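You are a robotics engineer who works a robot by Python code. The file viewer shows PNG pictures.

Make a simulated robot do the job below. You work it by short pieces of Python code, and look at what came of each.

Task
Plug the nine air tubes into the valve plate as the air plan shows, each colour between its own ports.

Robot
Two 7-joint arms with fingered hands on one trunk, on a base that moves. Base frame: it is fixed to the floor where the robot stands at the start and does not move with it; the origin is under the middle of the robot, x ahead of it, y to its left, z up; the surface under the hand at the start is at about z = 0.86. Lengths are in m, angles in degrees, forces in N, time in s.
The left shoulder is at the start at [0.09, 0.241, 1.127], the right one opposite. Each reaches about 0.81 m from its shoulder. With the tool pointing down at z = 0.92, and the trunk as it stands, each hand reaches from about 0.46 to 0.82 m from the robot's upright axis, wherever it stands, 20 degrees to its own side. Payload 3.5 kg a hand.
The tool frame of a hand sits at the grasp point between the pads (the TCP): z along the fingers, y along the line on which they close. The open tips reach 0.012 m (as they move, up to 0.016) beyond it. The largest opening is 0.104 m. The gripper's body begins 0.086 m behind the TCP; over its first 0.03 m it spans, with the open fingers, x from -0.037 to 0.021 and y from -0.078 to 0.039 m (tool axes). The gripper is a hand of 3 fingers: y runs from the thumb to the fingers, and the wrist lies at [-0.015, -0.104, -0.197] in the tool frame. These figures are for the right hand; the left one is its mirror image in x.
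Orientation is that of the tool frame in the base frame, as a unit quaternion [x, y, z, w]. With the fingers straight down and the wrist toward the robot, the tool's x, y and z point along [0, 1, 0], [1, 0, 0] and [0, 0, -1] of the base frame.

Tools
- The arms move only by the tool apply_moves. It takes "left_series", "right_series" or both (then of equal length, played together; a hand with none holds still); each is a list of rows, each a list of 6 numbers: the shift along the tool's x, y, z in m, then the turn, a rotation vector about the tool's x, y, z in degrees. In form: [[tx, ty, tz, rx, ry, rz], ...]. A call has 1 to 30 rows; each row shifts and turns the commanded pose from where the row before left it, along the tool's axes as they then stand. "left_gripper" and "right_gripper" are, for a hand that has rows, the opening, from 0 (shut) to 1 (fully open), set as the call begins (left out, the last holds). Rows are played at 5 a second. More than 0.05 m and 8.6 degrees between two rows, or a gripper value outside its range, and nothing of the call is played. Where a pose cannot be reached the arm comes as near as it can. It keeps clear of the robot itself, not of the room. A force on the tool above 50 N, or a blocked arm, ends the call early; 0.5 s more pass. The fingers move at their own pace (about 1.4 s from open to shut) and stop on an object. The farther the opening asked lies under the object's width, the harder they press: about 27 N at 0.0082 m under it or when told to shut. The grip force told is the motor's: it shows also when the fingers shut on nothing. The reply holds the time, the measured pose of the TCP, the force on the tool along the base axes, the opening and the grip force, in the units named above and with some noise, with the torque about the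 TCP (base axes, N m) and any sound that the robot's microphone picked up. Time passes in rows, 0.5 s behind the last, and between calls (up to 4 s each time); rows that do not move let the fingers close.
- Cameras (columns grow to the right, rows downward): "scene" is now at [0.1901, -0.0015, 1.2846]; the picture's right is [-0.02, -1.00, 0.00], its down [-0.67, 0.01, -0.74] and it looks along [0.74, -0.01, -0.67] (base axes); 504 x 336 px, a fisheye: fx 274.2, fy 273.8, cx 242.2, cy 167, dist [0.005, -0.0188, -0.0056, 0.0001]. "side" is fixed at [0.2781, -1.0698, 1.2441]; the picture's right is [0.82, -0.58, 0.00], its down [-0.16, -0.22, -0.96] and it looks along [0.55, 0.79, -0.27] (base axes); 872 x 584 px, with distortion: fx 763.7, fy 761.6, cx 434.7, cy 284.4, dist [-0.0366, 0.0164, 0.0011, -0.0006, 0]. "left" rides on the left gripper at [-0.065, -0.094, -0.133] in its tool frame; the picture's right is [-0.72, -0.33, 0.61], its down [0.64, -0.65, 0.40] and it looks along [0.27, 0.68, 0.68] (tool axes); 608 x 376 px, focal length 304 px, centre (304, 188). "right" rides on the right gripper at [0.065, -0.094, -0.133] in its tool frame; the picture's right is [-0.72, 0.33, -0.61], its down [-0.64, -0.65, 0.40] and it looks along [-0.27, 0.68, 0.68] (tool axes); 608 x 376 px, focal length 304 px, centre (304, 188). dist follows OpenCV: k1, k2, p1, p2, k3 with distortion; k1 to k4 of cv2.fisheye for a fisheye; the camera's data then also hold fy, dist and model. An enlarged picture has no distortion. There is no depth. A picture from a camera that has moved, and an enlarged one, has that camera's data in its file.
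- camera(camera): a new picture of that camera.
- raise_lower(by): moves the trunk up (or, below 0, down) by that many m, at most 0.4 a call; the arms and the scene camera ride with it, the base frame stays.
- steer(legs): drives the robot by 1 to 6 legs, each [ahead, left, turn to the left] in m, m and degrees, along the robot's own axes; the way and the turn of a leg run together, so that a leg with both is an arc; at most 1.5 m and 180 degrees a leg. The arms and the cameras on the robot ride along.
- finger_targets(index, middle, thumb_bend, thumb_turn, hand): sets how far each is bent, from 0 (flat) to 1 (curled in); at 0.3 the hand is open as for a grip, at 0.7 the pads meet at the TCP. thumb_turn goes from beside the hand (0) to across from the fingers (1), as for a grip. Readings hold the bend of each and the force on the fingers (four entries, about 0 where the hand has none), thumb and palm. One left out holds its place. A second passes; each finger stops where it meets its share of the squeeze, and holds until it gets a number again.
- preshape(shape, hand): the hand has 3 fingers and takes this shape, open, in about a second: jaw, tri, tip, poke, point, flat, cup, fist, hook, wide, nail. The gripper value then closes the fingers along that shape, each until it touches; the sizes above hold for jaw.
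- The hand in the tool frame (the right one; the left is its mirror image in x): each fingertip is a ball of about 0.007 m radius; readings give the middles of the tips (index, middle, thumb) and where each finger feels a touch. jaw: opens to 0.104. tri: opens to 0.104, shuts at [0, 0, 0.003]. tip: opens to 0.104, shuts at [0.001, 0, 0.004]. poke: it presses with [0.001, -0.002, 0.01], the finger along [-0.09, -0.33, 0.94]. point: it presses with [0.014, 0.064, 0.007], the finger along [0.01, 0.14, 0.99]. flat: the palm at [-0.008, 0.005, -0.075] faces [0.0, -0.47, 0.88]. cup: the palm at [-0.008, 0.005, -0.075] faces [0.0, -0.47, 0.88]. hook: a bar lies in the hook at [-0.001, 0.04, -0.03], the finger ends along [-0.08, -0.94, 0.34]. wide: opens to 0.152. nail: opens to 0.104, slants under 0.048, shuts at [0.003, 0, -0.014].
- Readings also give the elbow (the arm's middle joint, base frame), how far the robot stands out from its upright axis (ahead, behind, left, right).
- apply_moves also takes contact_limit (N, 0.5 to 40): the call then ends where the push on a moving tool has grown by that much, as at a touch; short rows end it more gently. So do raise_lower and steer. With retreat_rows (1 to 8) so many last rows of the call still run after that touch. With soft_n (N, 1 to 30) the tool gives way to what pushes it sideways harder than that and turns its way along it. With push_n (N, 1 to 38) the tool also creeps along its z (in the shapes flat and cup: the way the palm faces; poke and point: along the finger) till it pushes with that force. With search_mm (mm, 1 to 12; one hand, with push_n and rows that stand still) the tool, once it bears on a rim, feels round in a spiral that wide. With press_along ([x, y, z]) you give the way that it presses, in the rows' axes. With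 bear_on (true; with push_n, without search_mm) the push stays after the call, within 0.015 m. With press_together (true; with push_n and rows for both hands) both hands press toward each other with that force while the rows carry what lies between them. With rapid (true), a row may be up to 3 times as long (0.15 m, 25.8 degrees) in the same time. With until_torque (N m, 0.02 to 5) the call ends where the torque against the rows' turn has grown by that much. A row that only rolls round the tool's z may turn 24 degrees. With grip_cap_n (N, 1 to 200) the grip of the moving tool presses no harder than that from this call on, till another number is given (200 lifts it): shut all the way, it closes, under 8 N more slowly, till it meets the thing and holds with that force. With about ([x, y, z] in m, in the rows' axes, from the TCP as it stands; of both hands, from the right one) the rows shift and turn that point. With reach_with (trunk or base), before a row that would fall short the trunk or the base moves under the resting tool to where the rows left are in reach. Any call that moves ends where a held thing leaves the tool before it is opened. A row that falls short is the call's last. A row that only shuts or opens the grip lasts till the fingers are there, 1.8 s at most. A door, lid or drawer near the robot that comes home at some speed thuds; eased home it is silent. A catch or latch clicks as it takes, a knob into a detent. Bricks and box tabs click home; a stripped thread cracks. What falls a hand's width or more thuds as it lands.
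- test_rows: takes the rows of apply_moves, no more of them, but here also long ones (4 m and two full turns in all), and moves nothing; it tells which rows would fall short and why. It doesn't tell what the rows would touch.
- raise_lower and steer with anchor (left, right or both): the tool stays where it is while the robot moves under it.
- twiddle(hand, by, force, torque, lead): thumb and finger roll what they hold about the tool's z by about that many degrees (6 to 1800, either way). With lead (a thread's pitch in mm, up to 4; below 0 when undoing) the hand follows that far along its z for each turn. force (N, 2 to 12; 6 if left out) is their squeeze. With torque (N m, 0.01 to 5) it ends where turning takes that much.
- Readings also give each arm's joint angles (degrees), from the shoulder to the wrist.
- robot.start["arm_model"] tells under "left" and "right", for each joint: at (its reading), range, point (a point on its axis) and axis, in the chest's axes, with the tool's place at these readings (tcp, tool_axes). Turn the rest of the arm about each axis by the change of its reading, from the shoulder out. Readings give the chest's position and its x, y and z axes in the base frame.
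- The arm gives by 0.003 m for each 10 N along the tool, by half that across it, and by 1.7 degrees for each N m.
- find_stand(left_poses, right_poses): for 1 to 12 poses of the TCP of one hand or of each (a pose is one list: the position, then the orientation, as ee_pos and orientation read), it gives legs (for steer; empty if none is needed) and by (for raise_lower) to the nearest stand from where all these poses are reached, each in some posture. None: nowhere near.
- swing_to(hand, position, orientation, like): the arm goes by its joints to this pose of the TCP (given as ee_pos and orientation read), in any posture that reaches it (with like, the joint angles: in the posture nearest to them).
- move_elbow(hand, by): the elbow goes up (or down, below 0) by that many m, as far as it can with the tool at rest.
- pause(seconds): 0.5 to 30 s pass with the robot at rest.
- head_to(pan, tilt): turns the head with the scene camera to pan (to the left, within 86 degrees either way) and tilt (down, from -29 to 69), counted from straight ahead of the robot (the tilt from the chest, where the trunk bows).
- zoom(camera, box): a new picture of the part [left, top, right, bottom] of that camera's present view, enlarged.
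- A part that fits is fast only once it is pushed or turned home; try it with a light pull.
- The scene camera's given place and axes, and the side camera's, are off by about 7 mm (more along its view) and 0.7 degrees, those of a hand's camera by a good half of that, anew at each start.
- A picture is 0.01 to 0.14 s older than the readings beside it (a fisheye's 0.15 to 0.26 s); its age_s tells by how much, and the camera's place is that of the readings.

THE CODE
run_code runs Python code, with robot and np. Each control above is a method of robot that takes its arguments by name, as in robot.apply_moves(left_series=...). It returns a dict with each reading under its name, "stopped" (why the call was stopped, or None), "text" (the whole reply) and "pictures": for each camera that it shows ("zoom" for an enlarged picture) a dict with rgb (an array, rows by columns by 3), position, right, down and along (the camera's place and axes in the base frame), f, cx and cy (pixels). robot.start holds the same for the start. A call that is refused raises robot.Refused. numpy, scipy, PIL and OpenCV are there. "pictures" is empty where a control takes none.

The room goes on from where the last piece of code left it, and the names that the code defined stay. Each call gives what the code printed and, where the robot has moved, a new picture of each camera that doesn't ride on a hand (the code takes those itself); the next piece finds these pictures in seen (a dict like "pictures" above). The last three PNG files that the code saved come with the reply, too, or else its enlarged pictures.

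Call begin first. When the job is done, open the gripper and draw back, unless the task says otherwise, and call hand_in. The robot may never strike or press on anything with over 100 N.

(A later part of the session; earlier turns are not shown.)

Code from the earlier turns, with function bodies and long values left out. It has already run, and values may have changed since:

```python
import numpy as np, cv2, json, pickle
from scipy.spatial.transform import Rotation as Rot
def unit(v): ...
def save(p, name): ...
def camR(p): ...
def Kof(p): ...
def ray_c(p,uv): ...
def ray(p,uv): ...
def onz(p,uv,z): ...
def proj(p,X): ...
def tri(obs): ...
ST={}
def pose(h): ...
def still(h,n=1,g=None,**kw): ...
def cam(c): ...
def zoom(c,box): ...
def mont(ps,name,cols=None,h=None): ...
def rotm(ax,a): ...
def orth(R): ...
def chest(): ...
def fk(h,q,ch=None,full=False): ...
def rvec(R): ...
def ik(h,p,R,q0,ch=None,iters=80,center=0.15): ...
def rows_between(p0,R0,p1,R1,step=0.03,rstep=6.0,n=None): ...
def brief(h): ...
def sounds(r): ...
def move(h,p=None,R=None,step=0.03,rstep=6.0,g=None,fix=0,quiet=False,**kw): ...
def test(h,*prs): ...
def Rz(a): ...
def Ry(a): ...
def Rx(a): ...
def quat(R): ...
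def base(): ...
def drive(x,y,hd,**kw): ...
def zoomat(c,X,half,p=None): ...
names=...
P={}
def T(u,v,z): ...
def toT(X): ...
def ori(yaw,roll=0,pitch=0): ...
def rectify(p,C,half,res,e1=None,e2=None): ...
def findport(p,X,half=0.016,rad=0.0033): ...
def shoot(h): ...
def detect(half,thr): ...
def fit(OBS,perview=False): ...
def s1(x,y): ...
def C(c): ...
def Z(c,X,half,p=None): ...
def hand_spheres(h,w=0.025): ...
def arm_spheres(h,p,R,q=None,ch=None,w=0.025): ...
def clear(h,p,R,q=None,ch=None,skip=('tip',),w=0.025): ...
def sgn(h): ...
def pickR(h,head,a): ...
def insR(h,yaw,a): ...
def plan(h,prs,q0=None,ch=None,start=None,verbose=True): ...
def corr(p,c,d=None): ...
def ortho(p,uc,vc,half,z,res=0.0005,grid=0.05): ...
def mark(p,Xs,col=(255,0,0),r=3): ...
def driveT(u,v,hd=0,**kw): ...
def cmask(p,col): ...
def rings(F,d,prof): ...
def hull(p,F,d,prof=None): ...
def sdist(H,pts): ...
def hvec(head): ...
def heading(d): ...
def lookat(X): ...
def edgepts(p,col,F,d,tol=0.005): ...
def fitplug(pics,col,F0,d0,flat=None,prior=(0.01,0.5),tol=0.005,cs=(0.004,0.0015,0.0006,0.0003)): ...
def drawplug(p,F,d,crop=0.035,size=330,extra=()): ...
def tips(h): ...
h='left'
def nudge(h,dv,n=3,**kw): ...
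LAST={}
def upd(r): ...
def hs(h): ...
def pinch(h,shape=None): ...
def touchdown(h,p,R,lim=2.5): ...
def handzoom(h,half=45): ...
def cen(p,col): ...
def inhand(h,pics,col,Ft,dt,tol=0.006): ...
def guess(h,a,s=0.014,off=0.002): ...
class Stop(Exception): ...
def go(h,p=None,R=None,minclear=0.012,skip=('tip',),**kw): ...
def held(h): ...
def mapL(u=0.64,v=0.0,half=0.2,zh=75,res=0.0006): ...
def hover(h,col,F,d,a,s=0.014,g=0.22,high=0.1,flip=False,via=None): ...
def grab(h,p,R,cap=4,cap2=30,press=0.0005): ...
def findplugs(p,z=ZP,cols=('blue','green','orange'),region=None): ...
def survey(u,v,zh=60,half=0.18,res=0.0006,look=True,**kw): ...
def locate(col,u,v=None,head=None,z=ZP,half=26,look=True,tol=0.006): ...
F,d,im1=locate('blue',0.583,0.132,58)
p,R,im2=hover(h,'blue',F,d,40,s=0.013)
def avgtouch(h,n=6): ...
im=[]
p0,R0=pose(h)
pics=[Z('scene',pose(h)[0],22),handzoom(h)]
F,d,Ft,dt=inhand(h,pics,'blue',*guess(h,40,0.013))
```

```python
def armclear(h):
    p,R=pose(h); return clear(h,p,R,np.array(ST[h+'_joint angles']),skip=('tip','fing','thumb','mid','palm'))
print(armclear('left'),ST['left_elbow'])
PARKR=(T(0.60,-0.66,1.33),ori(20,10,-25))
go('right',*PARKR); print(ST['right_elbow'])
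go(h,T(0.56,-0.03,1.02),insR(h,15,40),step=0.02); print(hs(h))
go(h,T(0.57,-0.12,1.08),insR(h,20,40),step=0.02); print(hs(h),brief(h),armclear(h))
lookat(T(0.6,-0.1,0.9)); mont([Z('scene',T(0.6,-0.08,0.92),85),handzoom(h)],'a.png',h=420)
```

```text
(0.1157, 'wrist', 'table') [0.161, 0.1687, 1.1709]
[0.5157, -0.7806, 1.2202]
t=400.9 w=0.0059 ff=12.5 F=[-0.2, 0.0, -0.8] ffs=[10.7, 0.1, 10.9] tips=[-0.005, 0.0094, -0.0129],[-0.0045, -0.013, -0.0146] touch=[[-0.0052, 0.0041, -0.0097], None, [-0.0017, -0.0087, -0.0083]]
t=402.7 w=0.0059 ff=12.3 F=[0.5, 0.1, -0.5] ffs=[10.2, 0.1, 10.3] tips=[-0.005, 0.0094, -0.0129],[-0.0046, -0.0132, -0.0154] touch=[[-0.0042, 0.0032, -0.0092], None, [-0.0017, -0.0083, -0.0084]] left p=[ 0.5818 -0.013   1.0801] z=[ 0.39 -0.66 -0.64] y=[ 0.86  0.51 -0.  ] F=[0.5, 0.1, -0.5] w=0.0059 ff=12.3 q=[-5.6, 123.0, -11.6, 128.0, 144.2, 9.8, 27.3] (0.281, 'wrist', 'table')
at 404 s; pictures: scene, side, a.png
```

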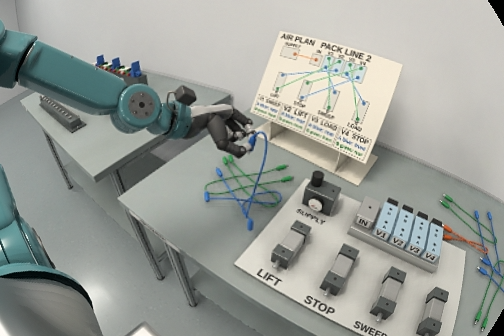

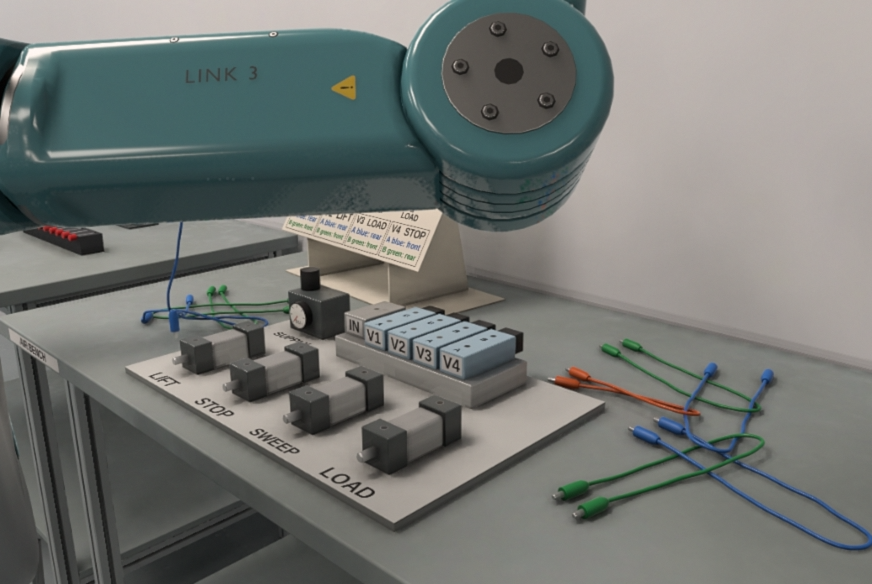

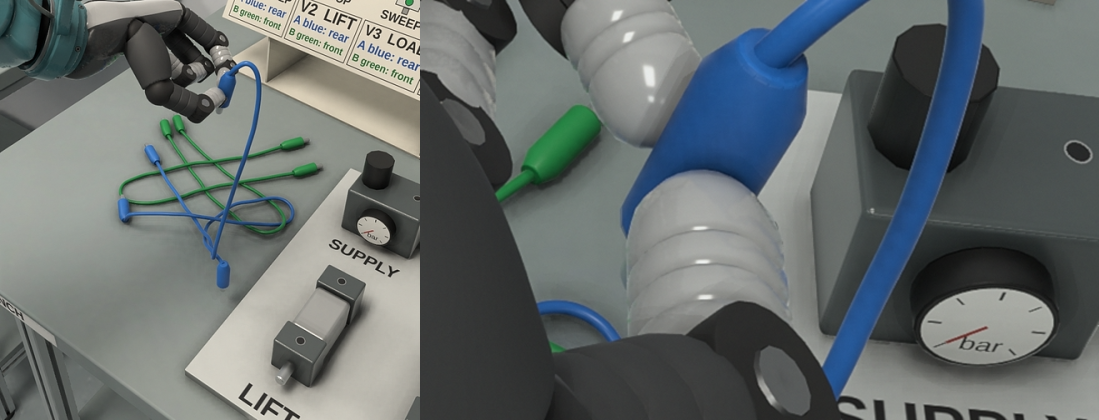

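```python
lib13 = r'''
USED=set() if 'USED' not in globals() else USED
def snap(p,port,verbose=False,half=0.007):
    "shift the picture's centre so that the free ports seen in it match"
    offs=[];ws=[]
    for n in names:
        if n in USED: continue
        f=findport(p,P[n],half+0.0045)
        if f is None or f[1]<0.55: continue
        sc=p['f']/((P[n]-p['position'])@p['along']); o=f[0]-proj(p,P[n])
        if np.linalg.norm(o)/sc>0.004: continue
        offs.append(o); ws.append(f[1]**4/(0.03+np.linalg.norm(P[n]-P[port]))**2)
    if not offs: print('  no port seen'); return p
    offs=np.array(offs); ws=np.array(ws); med=np.median(offs,0); sc=p['f']/((P[port]-p['position'])@p['along'])
    k=np.linalg.norm(offs-med,axis=1)/sc<0.0007
    if k.any(): offs=offs[k]; ws=ws[k]
    o=ws@offs/ws.sum(); q=dict(p); q['cx']=p['cx']+o[0]; q['cy']=p['cy']+o[1]; q['snap']=(len(offs),(o/sc*1000).round(1).tolist()); return q
HALF={'scene':28,'side':48,'left':75,'right':75}
def views(cs,port,dz=0.02):
    return [snap(Z(c,P[port]+[0,0,dz],HALF[c]),port) for c in cs]
def measure(h,col,port,cs,Ft,dt,tol=0.008,dz=0.02):
    p,R=pose(h); pics=views(cs,port,dz)
    F,d,q=fitplug(pics,col,p+R@Ft,R@dt,tol=tol); F,d,q=fitplug(pics,col,F,d,tol=0.002,cs=(0.0015,0.0006,0.0003))
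    Ft=R.T@(F-p); dt=R.T@d; c=pinch(h); s=(Ft-c)@dt; off=Ft-s*dt-c; n=unit(np.cross([0,1.,0],dt))*(-sgn(h)); n=n*np.sign(n[2])
    tip=toT(F+d*0.011-P[port])*1000
    print('a=%.0f ytilt=%.0f s=%.1f off=%.1f offy=%.1f | tilt=%.1f'%(np.degrees(np.arctan2(dt[2],-sgn(h)*dt[0])),np.degrees(np.arcsin(dt[1])),s*1000,off@n*1000,off[1]*1000,np.degrees(np.arccos(-d[2]))),'tip',tip.round(1),q,[x.get('snap') for x in pics])
    return F,d,Ft,dt,[drawplug(x,F,d,0.04,300,[P[port]]) for x in pics],q
def upright(R,dt):
    d=R@dt; ax=np.cross(d,[0,0,-1.]); s=np.linalg.norm(ax)
    return R if s<1e-6 else rotm(ax/s,np.arctan2(s,-d[2]))@R
def over(port,R,Ft,dt,gap):
    return P[port]+[0,0,gap]-R@(Ft+dt*0.011)
'''
open('lib13.py','w').write(lib13); exec(lib13)
port='LIFTr'; lookat(P[port])
Ft,dt=guess(h,28,0.012,0.005)
R=upright(insR(h,15,40),dt); p=over(port,R,Ft,dt,0.03); print(clear(h,over(port,R,Ft,dt,-0.011),R))
go(h,p+[0,0,0.04],R,step=0.02); go(h,p,R,fix=1); print(hs(h),brief(h),armclear(h))
F,d,Ft,dt,ims,q=measure(h,'blue',port,['scene','side'],Ft,dt,dz=0.035)
mont(ims+[handzoom(h)],'a.png')
```

```text
(-0.0003, 'mid', 'cyl0')
t=409.8 w=0.0058 ff=11.7 F=[0.4, 0.4, -0.5] ffs=[9.5, 0.0, 9.7] tips=[-0.005, 0.0094, -0.0129],[-0.0043, -0.013, -0.0156] touch=[[-0.0017, 0.0044, -0.0085], None, [-0.0016, -0.0083, -0.0089]] left p=[ 0.6371 -0.1239  0.9433] z=[ 0.38 -0.79 -0.48] y=[ 0.9   0.44 -0.  ] F=[0.4, 0.4, -0.5] w=0.0058 ff=11.7 q=[-66.8, 134.8, 23.5, 114.0, 128.9, 40.8, 41.9] (0.1004, 'wrist', 'cyl0')
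a=24 ytilt=5 s=10.7 off=4.3 offy=-0.2 | tilt=6.9 tip [ 0.2  1.8 30. ] [(162, 0.7), (260, 0.64)] [(1, [1.5, -0.1]), (3, [-0.1, -0.1])]
at 410 s; pictures: scene, side, a.png
```

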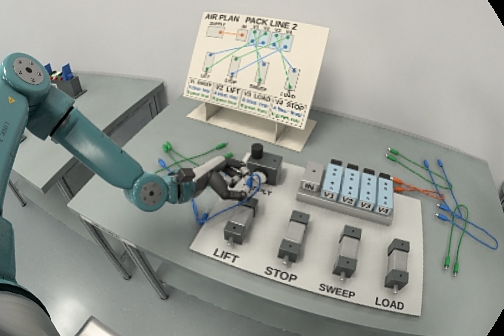

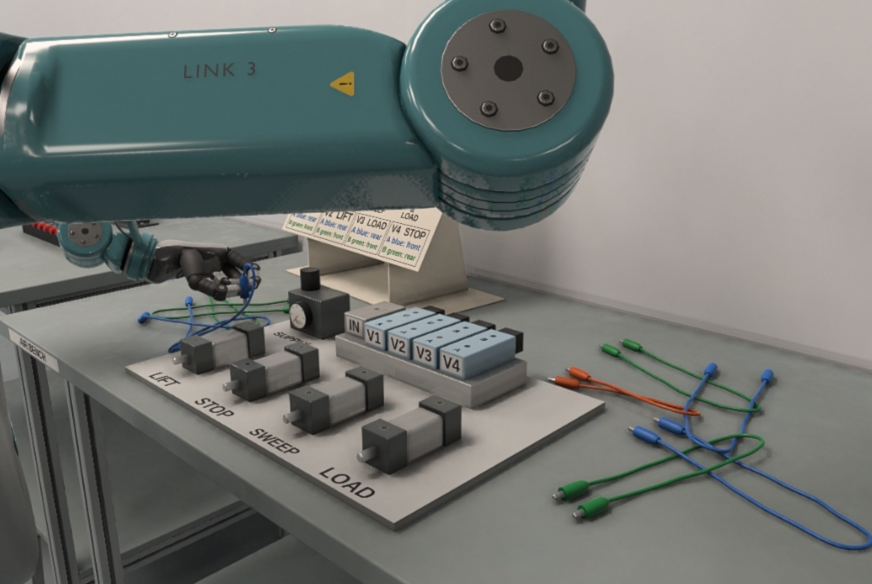

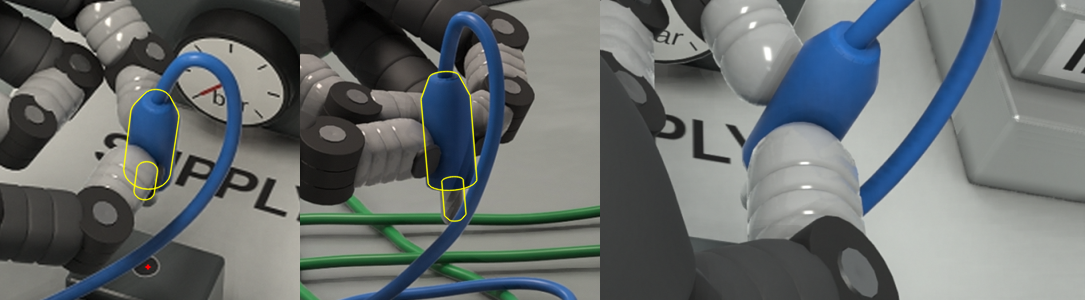

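```python
R=upright(pose(h)[1],dt); p=over(port,R,Ft,dt,0.004)
go(h,p,R,step=0.006,rstep=2,fix=2,minclear=-0.002); print(hs(h),brief(h))
F,d,Ft,dt,ims,q=measure(h,'blue',port,['scene','side'],Ft,dt,tol=0.004)
mont(ims+[handzoom(h)],'a.png',h=400)
```

```text
Traceback (most recent call last):
  File "code46", line 2, in <module>
    go(h,p,R,step=0.006,rstep=2,fix=2,minclear=-0.002); print(hs(h),brief(h))
    ~~^^^^^^^^^^^^^^^^^^^^^^^^^^^^^^^^^^^^^^^^^^^^^^^^
Stop: reach: left hand would fall short: row 1 (row 1: joint 1, 2 at its end (1 is at the shoulder); short by 0.006 m and 1.0 degrees; another posture of the arm reaches the last pose; with reach_with the robot looks for a place from which the rows are in reach)
at 410 s; pictures: scene, side
```

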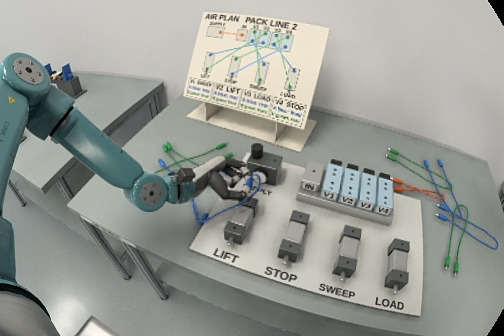

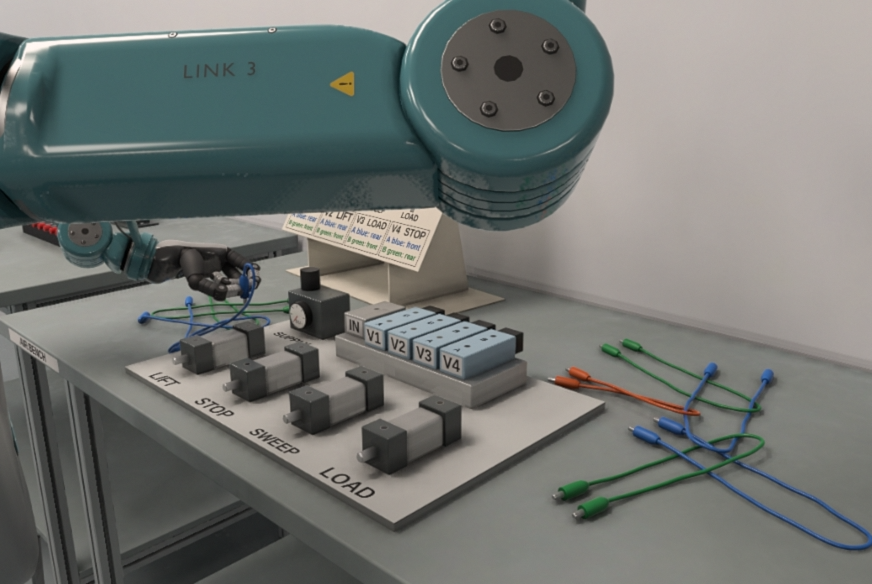

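```python
print(ST['left_elbow'])
r=upd(robot.move_elbow(hand='left',by=-0.1)); print([l for l in r['text'].split('\n') if ':' not in l or 'elbow' in l]); print(brief(h),hs(h),armclear(h))
print(test(h,(p,R),(p-[0,0,0.016],R)))
```

```text
[0.3588, 0.1134, 1.2561]
['left_elbow: [0.3588, 0.1134, 1.2561]', 'right_elbow: [0.5137, -0.784, 1.2168]']
left p=[ 0.6371 -0.1239  0.9433] z=[ 0.38 -0.79 -0.48] y=[ 0.9   0.43 -0.  ] F=[-0.2, 0.2, 0.3] w=0.0058 ff=11.9 q=[-66.8, 134.8, 23.5, 114.0, 128.8, 40.8, 41.9] t=410.2 w=0.0058 ff=11.9 F=[-0.2, 0.2, 0.3] ffs=[9.5, 0.1, 9.8] tips=[-0.005, 0.0094, -0.0129],[-0.0043, -0.013, -0.0156] touch=[[-0.0018, 0.0047, -0.0075], None, [-0.0022, -0.0079, -0.0092]] (0.1005, 'wrist', 'cyl0')
left hand would fall short: row 1, 2 (row 1: joint 1, 2 at its end (1 is at the shoulder); short by 0.006 m and 1.0 degrees; another posture of the arm reaches the last pose; with reach_with the robot looks for a place from which the rows are in reach)
left fingertips at the last pose, as now bent (base frame): [[0.642, -0.111, 0.91], [0.612, -0.073, 0.917], [0.622, -0.119, 0.912]]
at 410 s; pictures: scene, side
```

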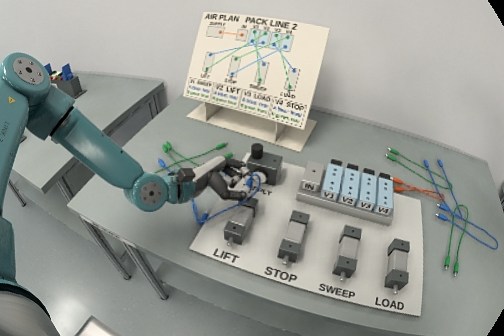

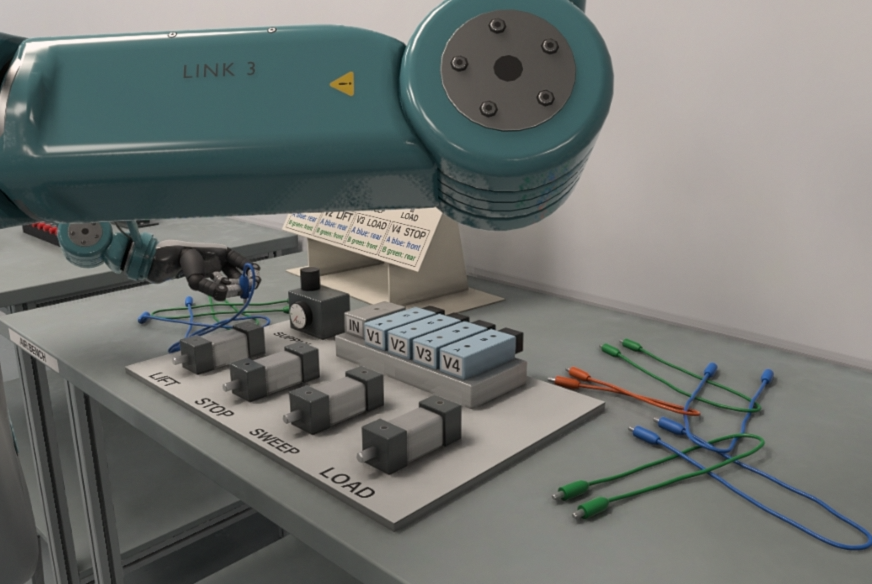

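```python
r=upd(robot.move_elbow(hand='left',by=0.07)); print(ST['left_elbow']); print(brief(h),hs(h),armclear(h))
t=test(h,(p,R),(p-[0,0,0.018],R)); print(t)
if 'every row' in t:
    go(h,p,R,step=0.006,rstep=2,fix=2,minclear=-0.002); print(hs(h),brief(h))
    F,d,Ft,dt,ims,q=measure(h,'blue',port,['scene','side'],Ft,dt,tol=0.004)
    mont(ims+[handzoom(h)],'a.png',h=400)
```

```text
[0.3918, 0.0803, 1.2769]
left p=[ 0.6372 -0.1225  0.9426] z=[ 0.38 -0.79 -0.48] y=[ 0.9   0.43 -0.  ] F=[1.2, 0.1, 0.7] w=0.0058 ff=12.1 q=[-63.5, 144.6, 13.5, 113.3, 128.1, 49.6, 51.7] t=411.2 w=0.0058 ff=12.1 F=[1.2, 0.1, 0.7] ffs=[10.9, 0.0, 11.0] tips=[-0.0033, 0.0084, -0.0126],[-0.0029, -0.014, -0.0144] touch=[[-0.0015, 0.0044, -0.0079], None, [-0.0013, -0.0087, -0.0069]] (0.1009, 'wrist', 'cyl0')
left hand would fall short: row 1, 2 (row 1: joint 1, 2 at its end (1 is at the shoulder); short by 0.01 m and 3.0 degrees; another posture of the arm reaches the last pose; with reach_with the robot looks for a place from which the rows are in reach)
left fingertips at the last pose, as now bent (base frame): [[0.642, -0.112, 0.907], [0.612, -0.074, 0.916], [0.621, -0.121, 0.911]]
at 411 s; pictures: scene, side
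```

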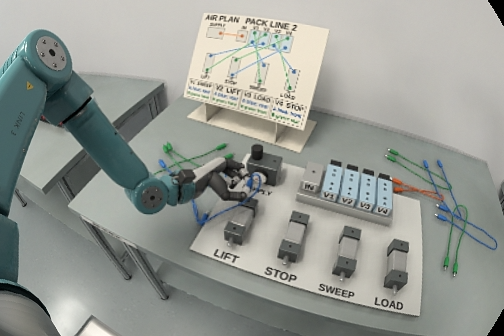

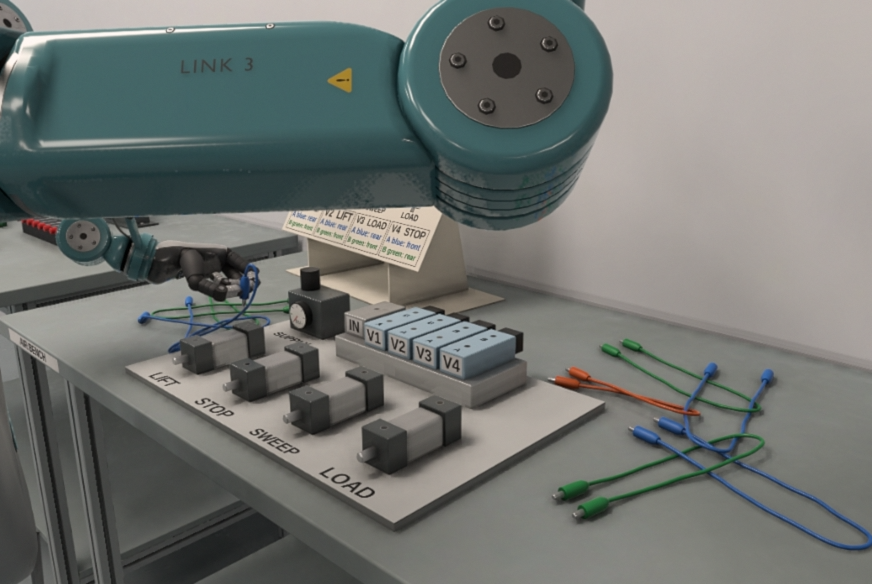

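```python
r=upd(robot.raise_lower(by=-0.09,anchor='left')); print(r['stopped'],brief(h),hs(h),armclear(h),armclear('right'),ST['chest position'])
lookat(P[port])
F,d,Ft,dt,ims,q=measure(h,'blue',port,['scene','side'],Ft,dt,dz=0.035)
mont(ims+[handzoom(h)],'a.png',h=400)
R=upright(pose(h)[1],dt); p=over(port,R,Ft,dt,0.004)
print(test(h,(p,R),(p-[0,0,0.018],R)),clear(h,p-[0,0,0.015],R))
```

```text
None left p=[ 0.6364 -0.1229  0.9429] z=[ 0.38 -0.79 -0.48] y=[ 0.9   0.43 -0.  ] F=[0.1, 0.1, 0.3] w=0.0058 ff=11.8 q=[-36.6, 140.8, 6.7, 129.2, 133.1, 43.6, 48.6] t=413.3 w=0.0058 ff=11.8 F=[0.1, 0.1, 0.3] ffs=[11.0, 0.0, 11.0] tips=[-0.0033, 0.0084, -0.0126],[-0.0029, -0.014, -0.0144] touch=[[-0.0002, 0.0043, -0.0078], None, [-0.0012, -0.0087, -0.0082]] (0.101, 'wrist', 'cyl0') (0.1991, 'elbow', 'table') [0.2338, -0.3645, 1.133]
  no port seen
a=21 ytilt=-7 s=17.0 off=5.4 offy=6.5 | tilt=10.6 tip [ 0.9  4.1 22. ] [(200, 0.76), (0, 0)] [(1, [1.1, -0.0]), None]
every row is in reach
left fingertips at the last pose, as now bent (base frame): [[0.635, -0.113, 0.916], [0.604, -0.076, 0.919], [0.615, -0.121, 0.913]] (0.0014, 'mid', 'cyl0')
at 415 s; pictures: scene, side, a.png
```

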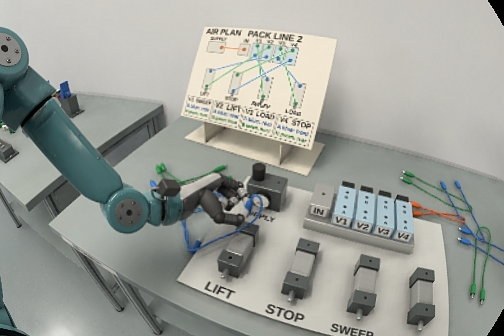

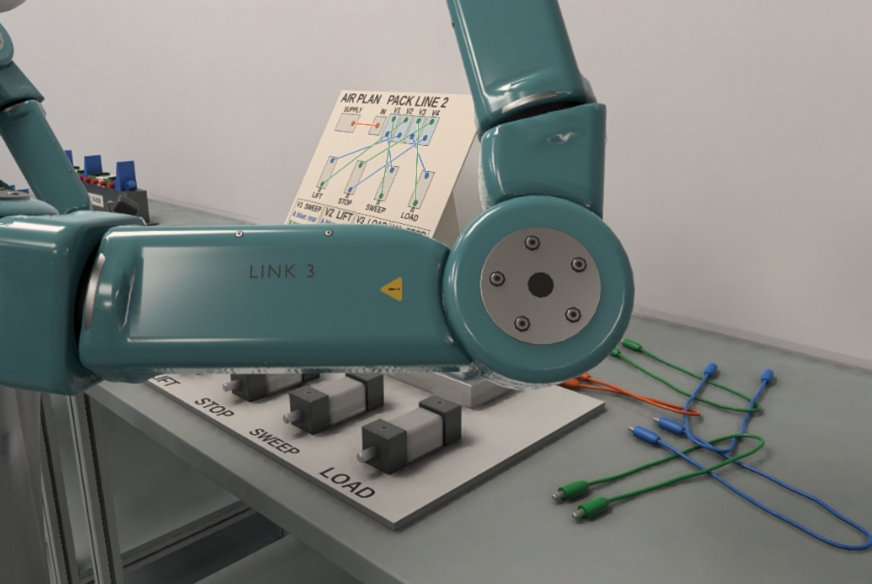

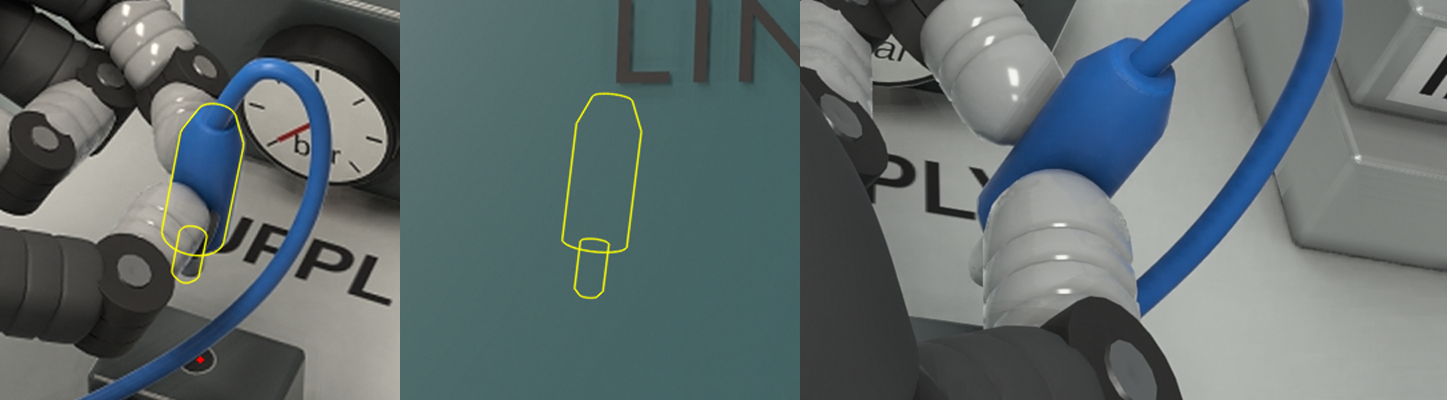

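```python
lib14 = r'''
CAMT={'right':(np.array([0.065,-0.094,-0.133]),orth(np.array([[-0.72,0.33,-0.61],[-0.64,-0.65,0.40],[-0.27,0.68,0.68]]).T)),
      'left':(np.array([-0.065,-0.094,-0.133]),orth(np.array([[-0.72,-0.33,0.61],[0.64,-0.65,0.40],[0.27,0.68,0.68]]).T))}
QN={'left':np.array([55,35,-35,90,55,-60,25.]),'right':np.array([55,35,-35,90,55,-60,25.])}
def viewpose(h,X,az,el,dist=0.3,minclear=0.05,verbose=True):
    "camera stands at bench azimuth az (0 = behind the target, -90 = right of it, 180 = robot's side)"
    cp,cR=CAMT[h]; w=-(hvec(az)*np.cos(np.radians(el))+np.array([0,0,np.sin(np.radians(el))])); best=None
    for px,py in((200,150),(160,200),(280,90)):
        if h=='left': px=608-px
        rt=cR@unit([(px-304)/304,(py-188)/304,1]); R0=Rot.align_vectors([w],[rt])[0].as_matrix()
        for k in range(0,360,15):
            R=rotm(w,np.radians(k))@R0; p=np.array(X)-w*dist-R@cp
            if R[2,2]>0.1 or clear(h,p,R,skip=())[0]<minclear: continue
            q,e,m=ik(h,p,R,QN[h],iters=40)
            if e>0.002: continue
            c=clear(h,p,R,q,skip=())[0]
            if c<minclear: continue
            sc=min(m,25)/25+min(c,0.1)/0.1-np.linalg.norm(q-QN[h])/150-max(0,q[1]-65)/20
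            if best is None or sc>best[0]: best=(sc,p,R,q,m,c)
    if best is None: raise Stop('no view pose')
    if verbose: print('view',toT(best[1]),best[3].round(0),round(best[4]),best[5])
    return best[1],best[2]
def handgap(pl=None,pr=None):
    A=arm_spheres('left',*(pl or pose('left')),None if pl else np.array(ST['left_joint angles'])); B=arm_spheres('right',*(pr or pose('right')),None if pr else np.array(ST['right_joint angles']))
    return round(float((np.linalg.norm(A[1][:,None]-B[1][None],axis=2)-A[2][:,None]-B[2][None]).min()),3)
'''
open('lib14.py','w').write(lib14); exec(lib14)
pv,Rv=viewpose('right',P[port]+[0,0,0.02],-80,25,0.33); print(handgap(pr=(pv,Rv)))
go('right',pv,Rv,minclear=0.03); print(brief('right'),armclear('right'))
F,d,Ft,dt,ims,q=measure(h,'blue',port,['scene','right'],*guess(h,20,0.011,0.0045),dz=0.035)
mont(ims+[C('right')],'a.png',h=376)
```

```text
view [ 0.6938 -0.358   1.0412] [  82.   21.  -54.   87.   94.  -59. -112.] 44 0.1072
0.14
right p=[ 0.7475 -0.2232  1.0417] z=[ 0.59  0.7  -0.41] y=[-0.81  0.54 -0.24] F=[-0.7, 0.9, -0.3] w=0.0127 ff=0.0 q=[76.9, 17.4, -45.8, 87.1, 87.7, -65.3, -112.7] (0.0866, 'elbow', 'cyl3')
a=19 ytilt=6 s=10.3 off=5.2 offy=-1.1 | tilt=10.5 tip [-1.2  3.4 29.2] [(190, 0.73), (209, 0.5)] [(1, [1.2, -0.0]), (1, [-0.0, -0.4])]
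at 419 s; pictures: scene, side, a.png
```

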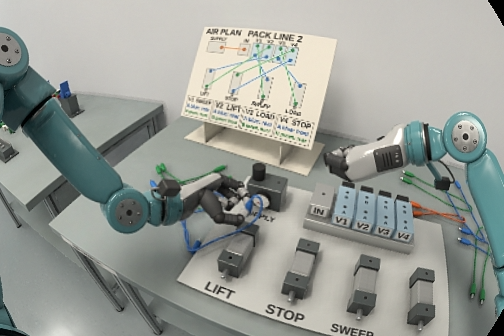

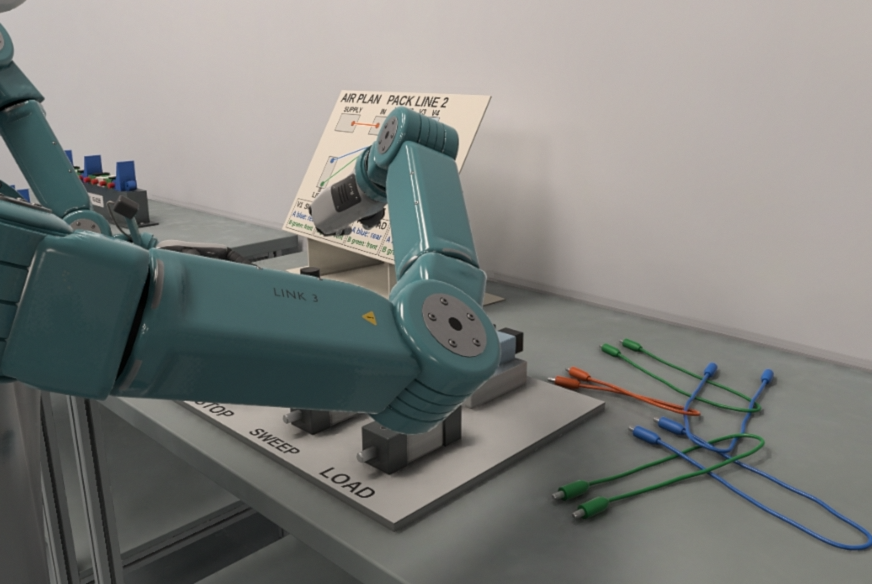

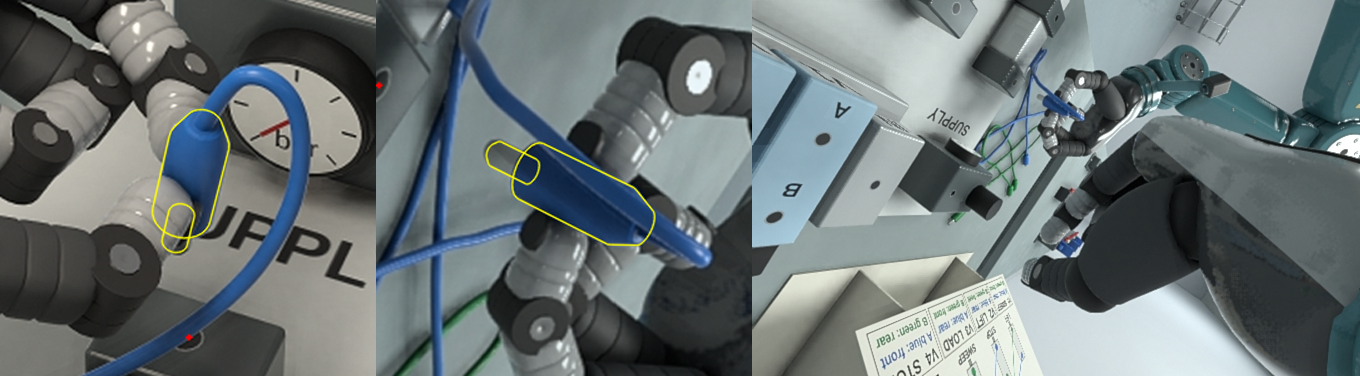

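```python
R=upright(pose(h)[1],dt); p=over(port,R,Ft,dt,0.004)
print(clear(h,p-[0,0,0.015],R),clear(h,p-[0,0,0.015],R,skip=('tip','fing','thumb','mid')))
go(h,p,R,step=0.006,rstep=2,fix=2,minclear=-0.002); print(hs(h),brief(h))
F,d,Ft,dt,ims,q=measure(h,'blue',port,['scene','right'],Ft,dt,tol=0.004)
mont(ims+[handzoom(h)],'a.png',h=400)
```

```text
(-0.0035, 'mid', 'cyl0') (0.0432, 'palm', 'plate')
t=422.3 w=0.0057 ff=12.1 F=[0.4, -0.3, -0.9] ffs=[9.8, 0.0, 9.8] tips=[-0.0044, 0.0087, -0.0125],[-0.0033, -0.0132, -0.0154] touch=[[-0.0001, 0.0045, -0.0084], None, [0.0003, -0.008, -0.0081]] left p=[ 0.6381 -0.123   0.9182] z=[ 0.37 -0.87 -0.33] y=[ 0.9   0.42 -0.09] F=[0.4, -0.3, -0.9] w=0.0057 ff=12.1 q=[-50.8, 130.0, 17.1, 122.7, 122.5, 40.1, 54.5]
a=19 ytilt=3 s=9.7 off=7.6 offy=-1.6 | tilt=2.8 tip [-1.2 -2.   4.2] [(190, 0.74), (217, 0.56)] [(1, [0.3, -0.1]), (1, [0.0, -0.5])]
at 422 s; pictures: scene, side, a.png
```

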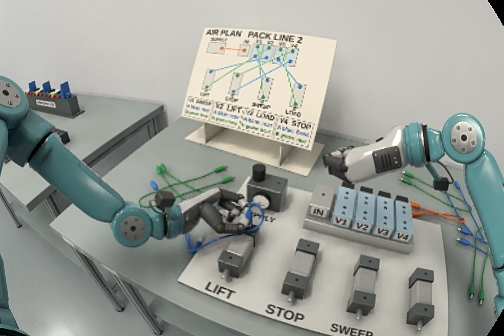

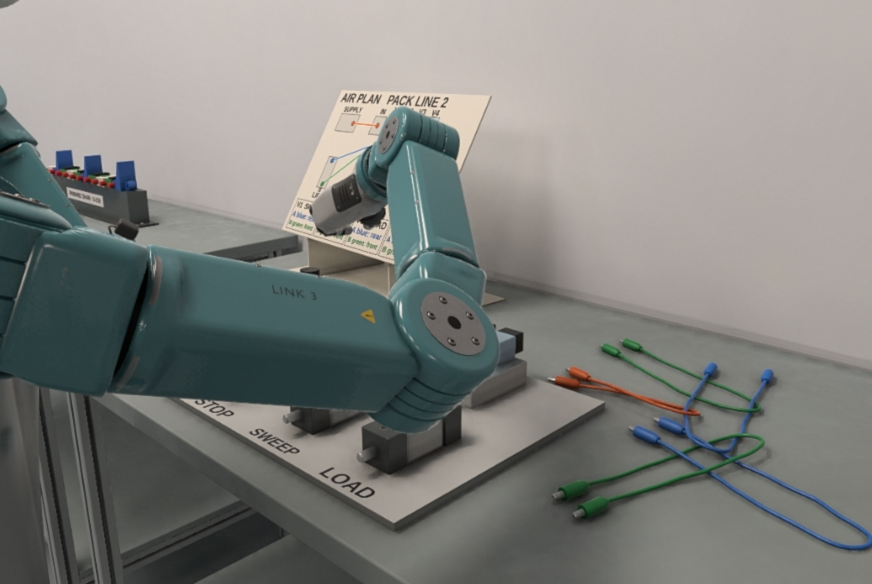

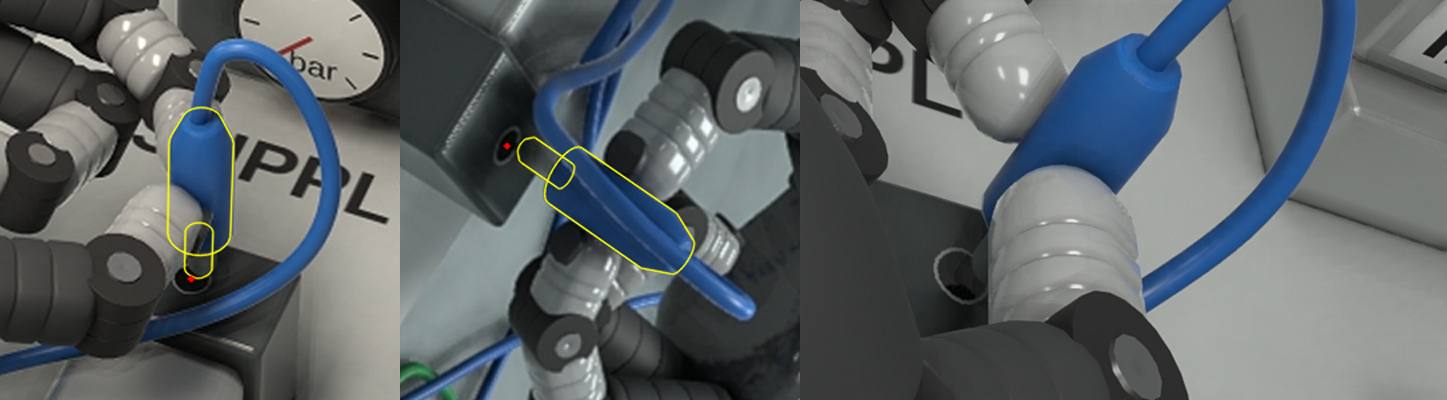

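```python
e=P[port]-(F+d*0.011); nudge(h,[e[0],e[1],-0.001],2)
F,d,Ft,dt,ims,q=measure(h,'blue',port,['scene','right'],Ft,dt,tol=0.004)
e=P[port]-(F+d*0.011); nudge(h,[e[0]*0.8,e[1]*0.8,0],2)
z0=pose(h)[0][2]+e[2]
for i in range(12):
    r=nudge(h,[0,0,-0.001],3); f=LAST[h+'_mean force']; print('depth %.1f'%((z0-pose(h)[0][2])*1000),f,ST[h+'_finger forces'],sounds(r))
    if f[2]>4 or np.hypot(f[0],f[1])>4: break
F,d,Ft2,dt2,ims2,q=measure(h,'blue',port,['scene','right'],Ft,dt,tol=0.004)
mont(ims+ims2+[handzoom(h)],'a.png',h=300)
```

```text
a=19 ytilt=2 s=12.1 off=6.5 offy=-3.5 | tilt=3.5 tip [-1.1  0.1  2.6] [(197, 0.72), (213, 0.54)] [(1, [0.4, 0.1]), (1, [-0.6, -0.1])]
depth -2.3 [0.07, 0.06, -0.07] [9.8, 0.1, 0.0, 0.1, 9.9, 0.0] []
depth -1.9 [0.02, -0.3, 0.03] [9.8, 0.0, 0.0, 0.1, 9.9, 0.1] []
depth -0.0 [-0.22, -0.15, 0.09] [9.8, 0.1, 0.0, 0.0, 9.9, 0.0] []
depth 2.5 [-0.25, -0.22, 0.32] [9.7, 0.0, 0.1, 0.0, 10.1, 0.0] []
depth 2.5 [-0.2, -0.24, 0.84] [9.7, 0.0, 0.1, 0.1, 10.1, 0.0] []
depth 2.1 [0.07, 0.09, 1.52] [17.2, 0.0, 0.0, 0.0, 15.3, 0.1] []
depth 3.6 [2.65, 0.0, 3.74] [24.2, 0.0, 0.1, 0.0, 22.2, 0.0] []
depth 4.0 [2.85, 0.31, 4.61] [24.6, 0.1, 0.0, 0.0, 21.9, 0.0] []
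  no port seen
  no port seen
a=18 ytilt=-0 s=10.6 off=7.8 offy=-1.3 | tilt=5.8 tip [-0.1  0.  -4.1] [(242, 0.72), (240, 0.45)] [None, None]
at 431 s; pictures: scene, side, a.png
```

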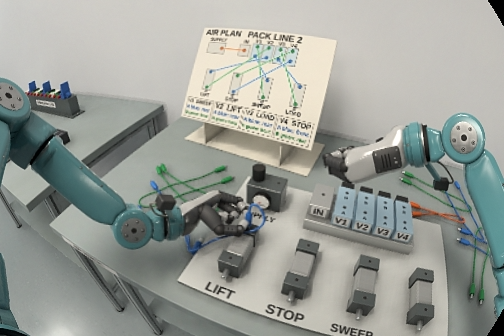

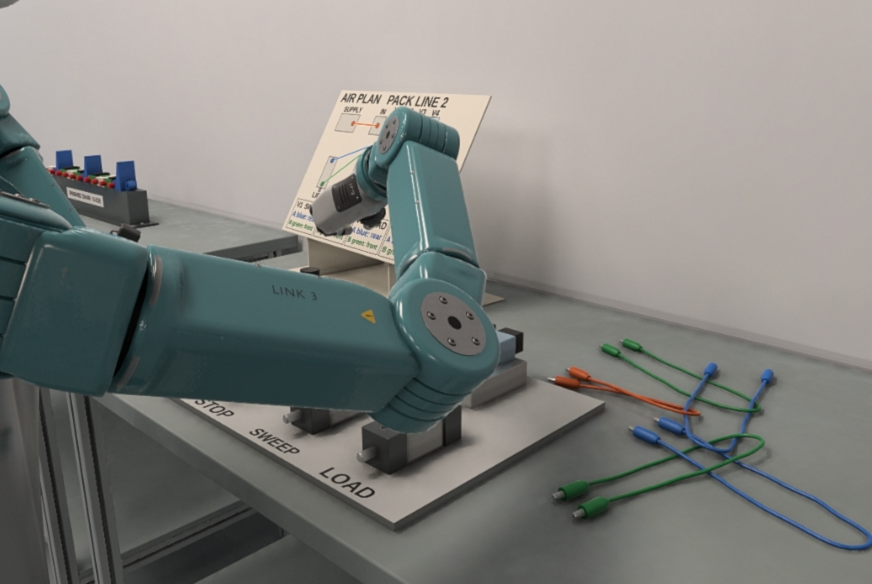

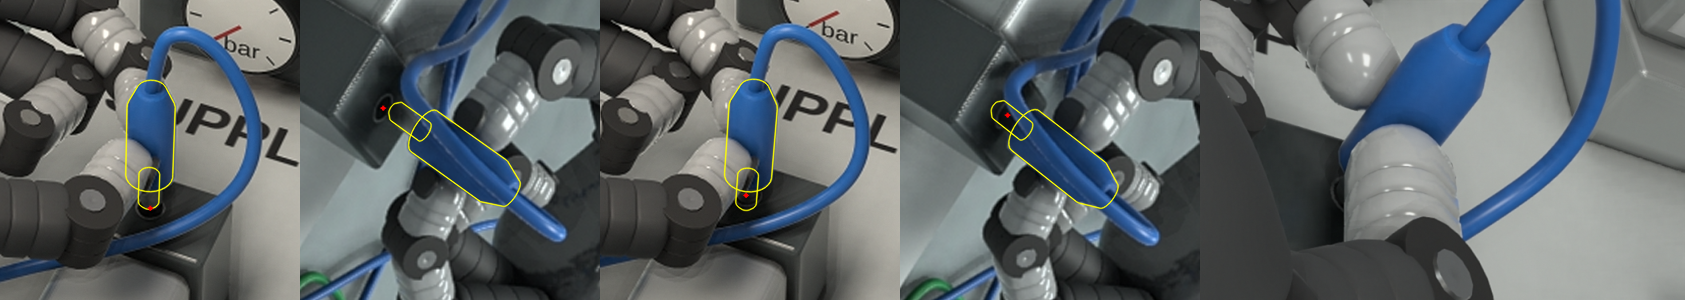

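```python
for i in range(12):
    f=np.array(LAST.get(h+'_mean force',[0,0,0])); lat=np.clip(f[:2]*0.00012,-0.0005,0.0005)
    r=nudge(h,[lat[0],lat[1],-0.001],3); f=LAST[h+'_mean force']; print('depth %.1f'%((z0-pose(h)[0][2])*1000),f,ST[h+'_finger forces'],LAST.get(h+'_touch'),sounds(r))
    if f[2]>16 or np.hypot(f[0],f[1])>7 or sounds(r): break
F,d,Ft2,dt2,ims2,q=measure(h,'blue',port,['scene','right'],Ft2,dt2,tol=0.004)
mont(ims2+[Z('right',P[port],35),handzoom(h)],'a.png',h=330)
```

```text
depth 4.0 [1.46, -0.89, 4.67] [23.8, 0.0, 0.0, 0.0, 23.4, 0.1] [[-0.0003, 0.0035, -0.0077], None, [-0.0003, -0.0076, -0.0075]] []
depth 4.1 [0.33, -0.19, 6.17] [24.0, 0.0, 0.0, 0.0, 23.9, 0.0] [[0.0, 0.0042, -0.0077], None, [-0.0006, -0.0074, -0.0069]] []
depth 4.3 [-0.23, 0.16, 7.87] [24.5, 0.0, 0.0, 0.0, 25.1, 0.0] [[-0.0001, 0.0038, -0.0078], None, [0.0003, -0.0076, -0.0069]] []
depth 4.4 [0.78, 0.93, 10.33] [25.3, 0.0, 0.0, 0.0, 25.2, 0.0] [[-0.0002, 0.0042, -0.0076], None, [0.0004, -0.0078, -0.0067]] []
depth 5.8 [1.43, 1.06, 10.57] [25.3, 0.0, 0.0, 0.1, 24.8, 0.1] [[-0.0004, 0.0043, -0.0076], None, [0.0, -0.0081, -0.0071]] []
depth 6.1 [-0.38, 0.43, 11.58] [24.4, 0.0, 0.0, 0.1, 25.9, 0.0] [[0.0, 0.0038, -0.0071], None, [-0.0018, -0.0089, -0.0073]] []
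depth 6.5 [-1.34, 0.71, 13.53] [24.7, 0.1, 0.0, 0.0, 26.9, 0.0] [[0.0006, 0.0031, -0.0086], None, [-0.0007, -0.0091, -0.0066]] []
depth 6.7 [-0.51, -0.24, 14.09] [24.3, 0.1, 0.1, 0.1, 27.1, 0.0] [[-0.0002, 0.0042, -0.008], None, [-0.0023, -0.0094, -0.0068]] []
depth 9.6 [-3.44, 0.39, 14.12] [25.7, 0.0, 0.0, 0.0, 29.7, 0.0] [[0.0004, 0.0045, -0.0077], None, [-0.0014, -0.0089, -0.0073]] []
depth 9.6 [-3.86, 0.05, 14.63] [25.7, 0.0, 0.0, 0.0, 29.8, 0.0] [[0.0001, 0.0039, -0.0083], None, [-0.0013, -0.0093, -0.0066]] []
depth 12.3 [-2.04, -0.48, 9.57] [26.1, 0.1, 0.0, 0.1, 28.6, 0.1] [[-0.0005, 0.0041, -0.0077], None, [0.0012, -0.0083, -0.0071]] ['heard: snap']
  no port seen
a=20 ytilt=5 s=7.3 off=8.3 offy=-2.6 | tilt=0.3 tip [ 0.1 -0.7 -9.1] [(226, 0.57), (246, 0.46)] [None, (1, [-1.1, -2.3])]
at 441 s; pictures: scene, side, a.png
```

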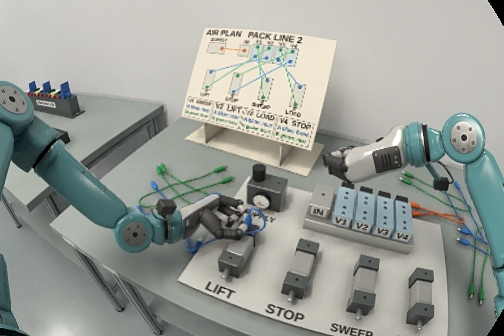

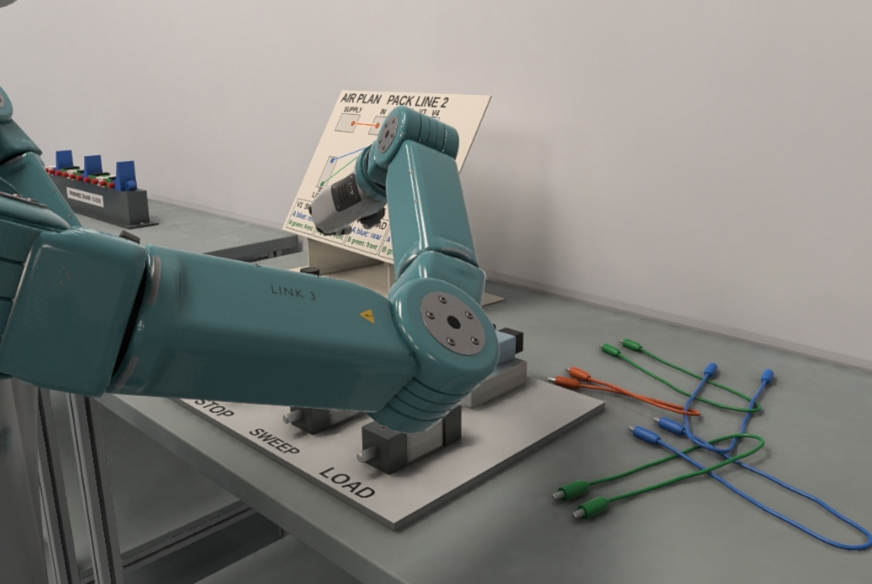

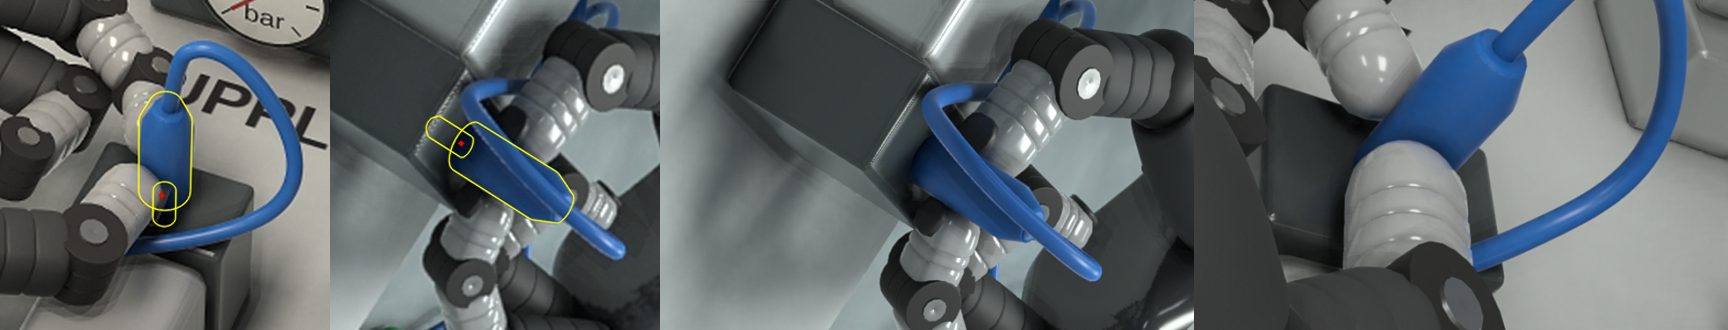

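```python
for i in range(12):
    f=np.array(LAST.get(h+'_mean force',[0,0,9])); lat=np.clip(f[:2]*0.00012,-0.0005,0.0005)
    r=nudge(h,[lat[0],lat[1],0.001],3); f=LAST[h+'_mean force']; print('depth %.1f'%((z0-pose(h)[0][2])*1000),f,sounds(r))
    if f[2]<-3: break
nudge(h,[0,0,-0.001],2); print(hs(h))
still(h,5,g=0.24); print(hs(h))
USED.add(port)
p0,R0=pose(h); back=-unit(R0[:,2]*[1,1,0])
go(h,p0+back*0.025+[0,0,0.008],step=0.005,minclear=-0.01); print(hs(h))
go(h,p0+back*0.05+[0,0,0.06],step=0.01,minclear=-0.01); print(hs(h))
mont([Z('scene',P[port],30),Z('right',P[port]+[0,0,0.02],45)],'a.png',h=376)
```

```text
depth 12.2 [-2.58, 0.07, 8.34] []
depth 12.2 [-2.27, -0.57, 6.17] []
depth 10.6 [-1.97, -0.73, 5.31] []
depth 10.5 [0.04, -0.22, 3.81] []
depth 10.4 [-0.06, 0.0, 0.81] []
depth 8.5 [-0.4, -1.0, -1.65] []
depth 8.3 [-0.68, -0.32, -3.14] []
t=449.5 w=0.005 ff=15.5 F=[-1.24, 0.49, -1.77] ffs=[12.4, 0.0, 12.4] tips=[-0.0054, 0.0089, -0.0121],[-0.003, -0.0122, -0.0145] touch=[[0.0003, 0.0039, -0.0071], None, [-0.0005, -0.0082, -0.0074]]
t=451.4 w=0.0249 ff=0.0 F=[0.12, 0.19, 0.16] ffs=[0.0, 0.0, 0.1] tips=[-0.0022, 0.0197, -0.0131],[-0.0022, -0.0213, -0.0155] touch=None
t=453.0 w=0.0249 ff=0.1 F=[0.4, 0.6, -0.2] ffs=[0.1, 0.0, 0.0] tips=[-0.0022, 0.0197, -0.0131],[-0.0022, -0.0213, -0.0155] touch=None
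t=454.7 w=0.0249 ff=0.1 F=[0.1, -0.8, -1.0] ffs=[0.1, 0.0, 0.1] tips=[-0.0022, 0.0197, -0.0131],[-0.0022, -0.0213, -0.0155] touch=None
at 455 s; pictures: scene, side, a.png
```

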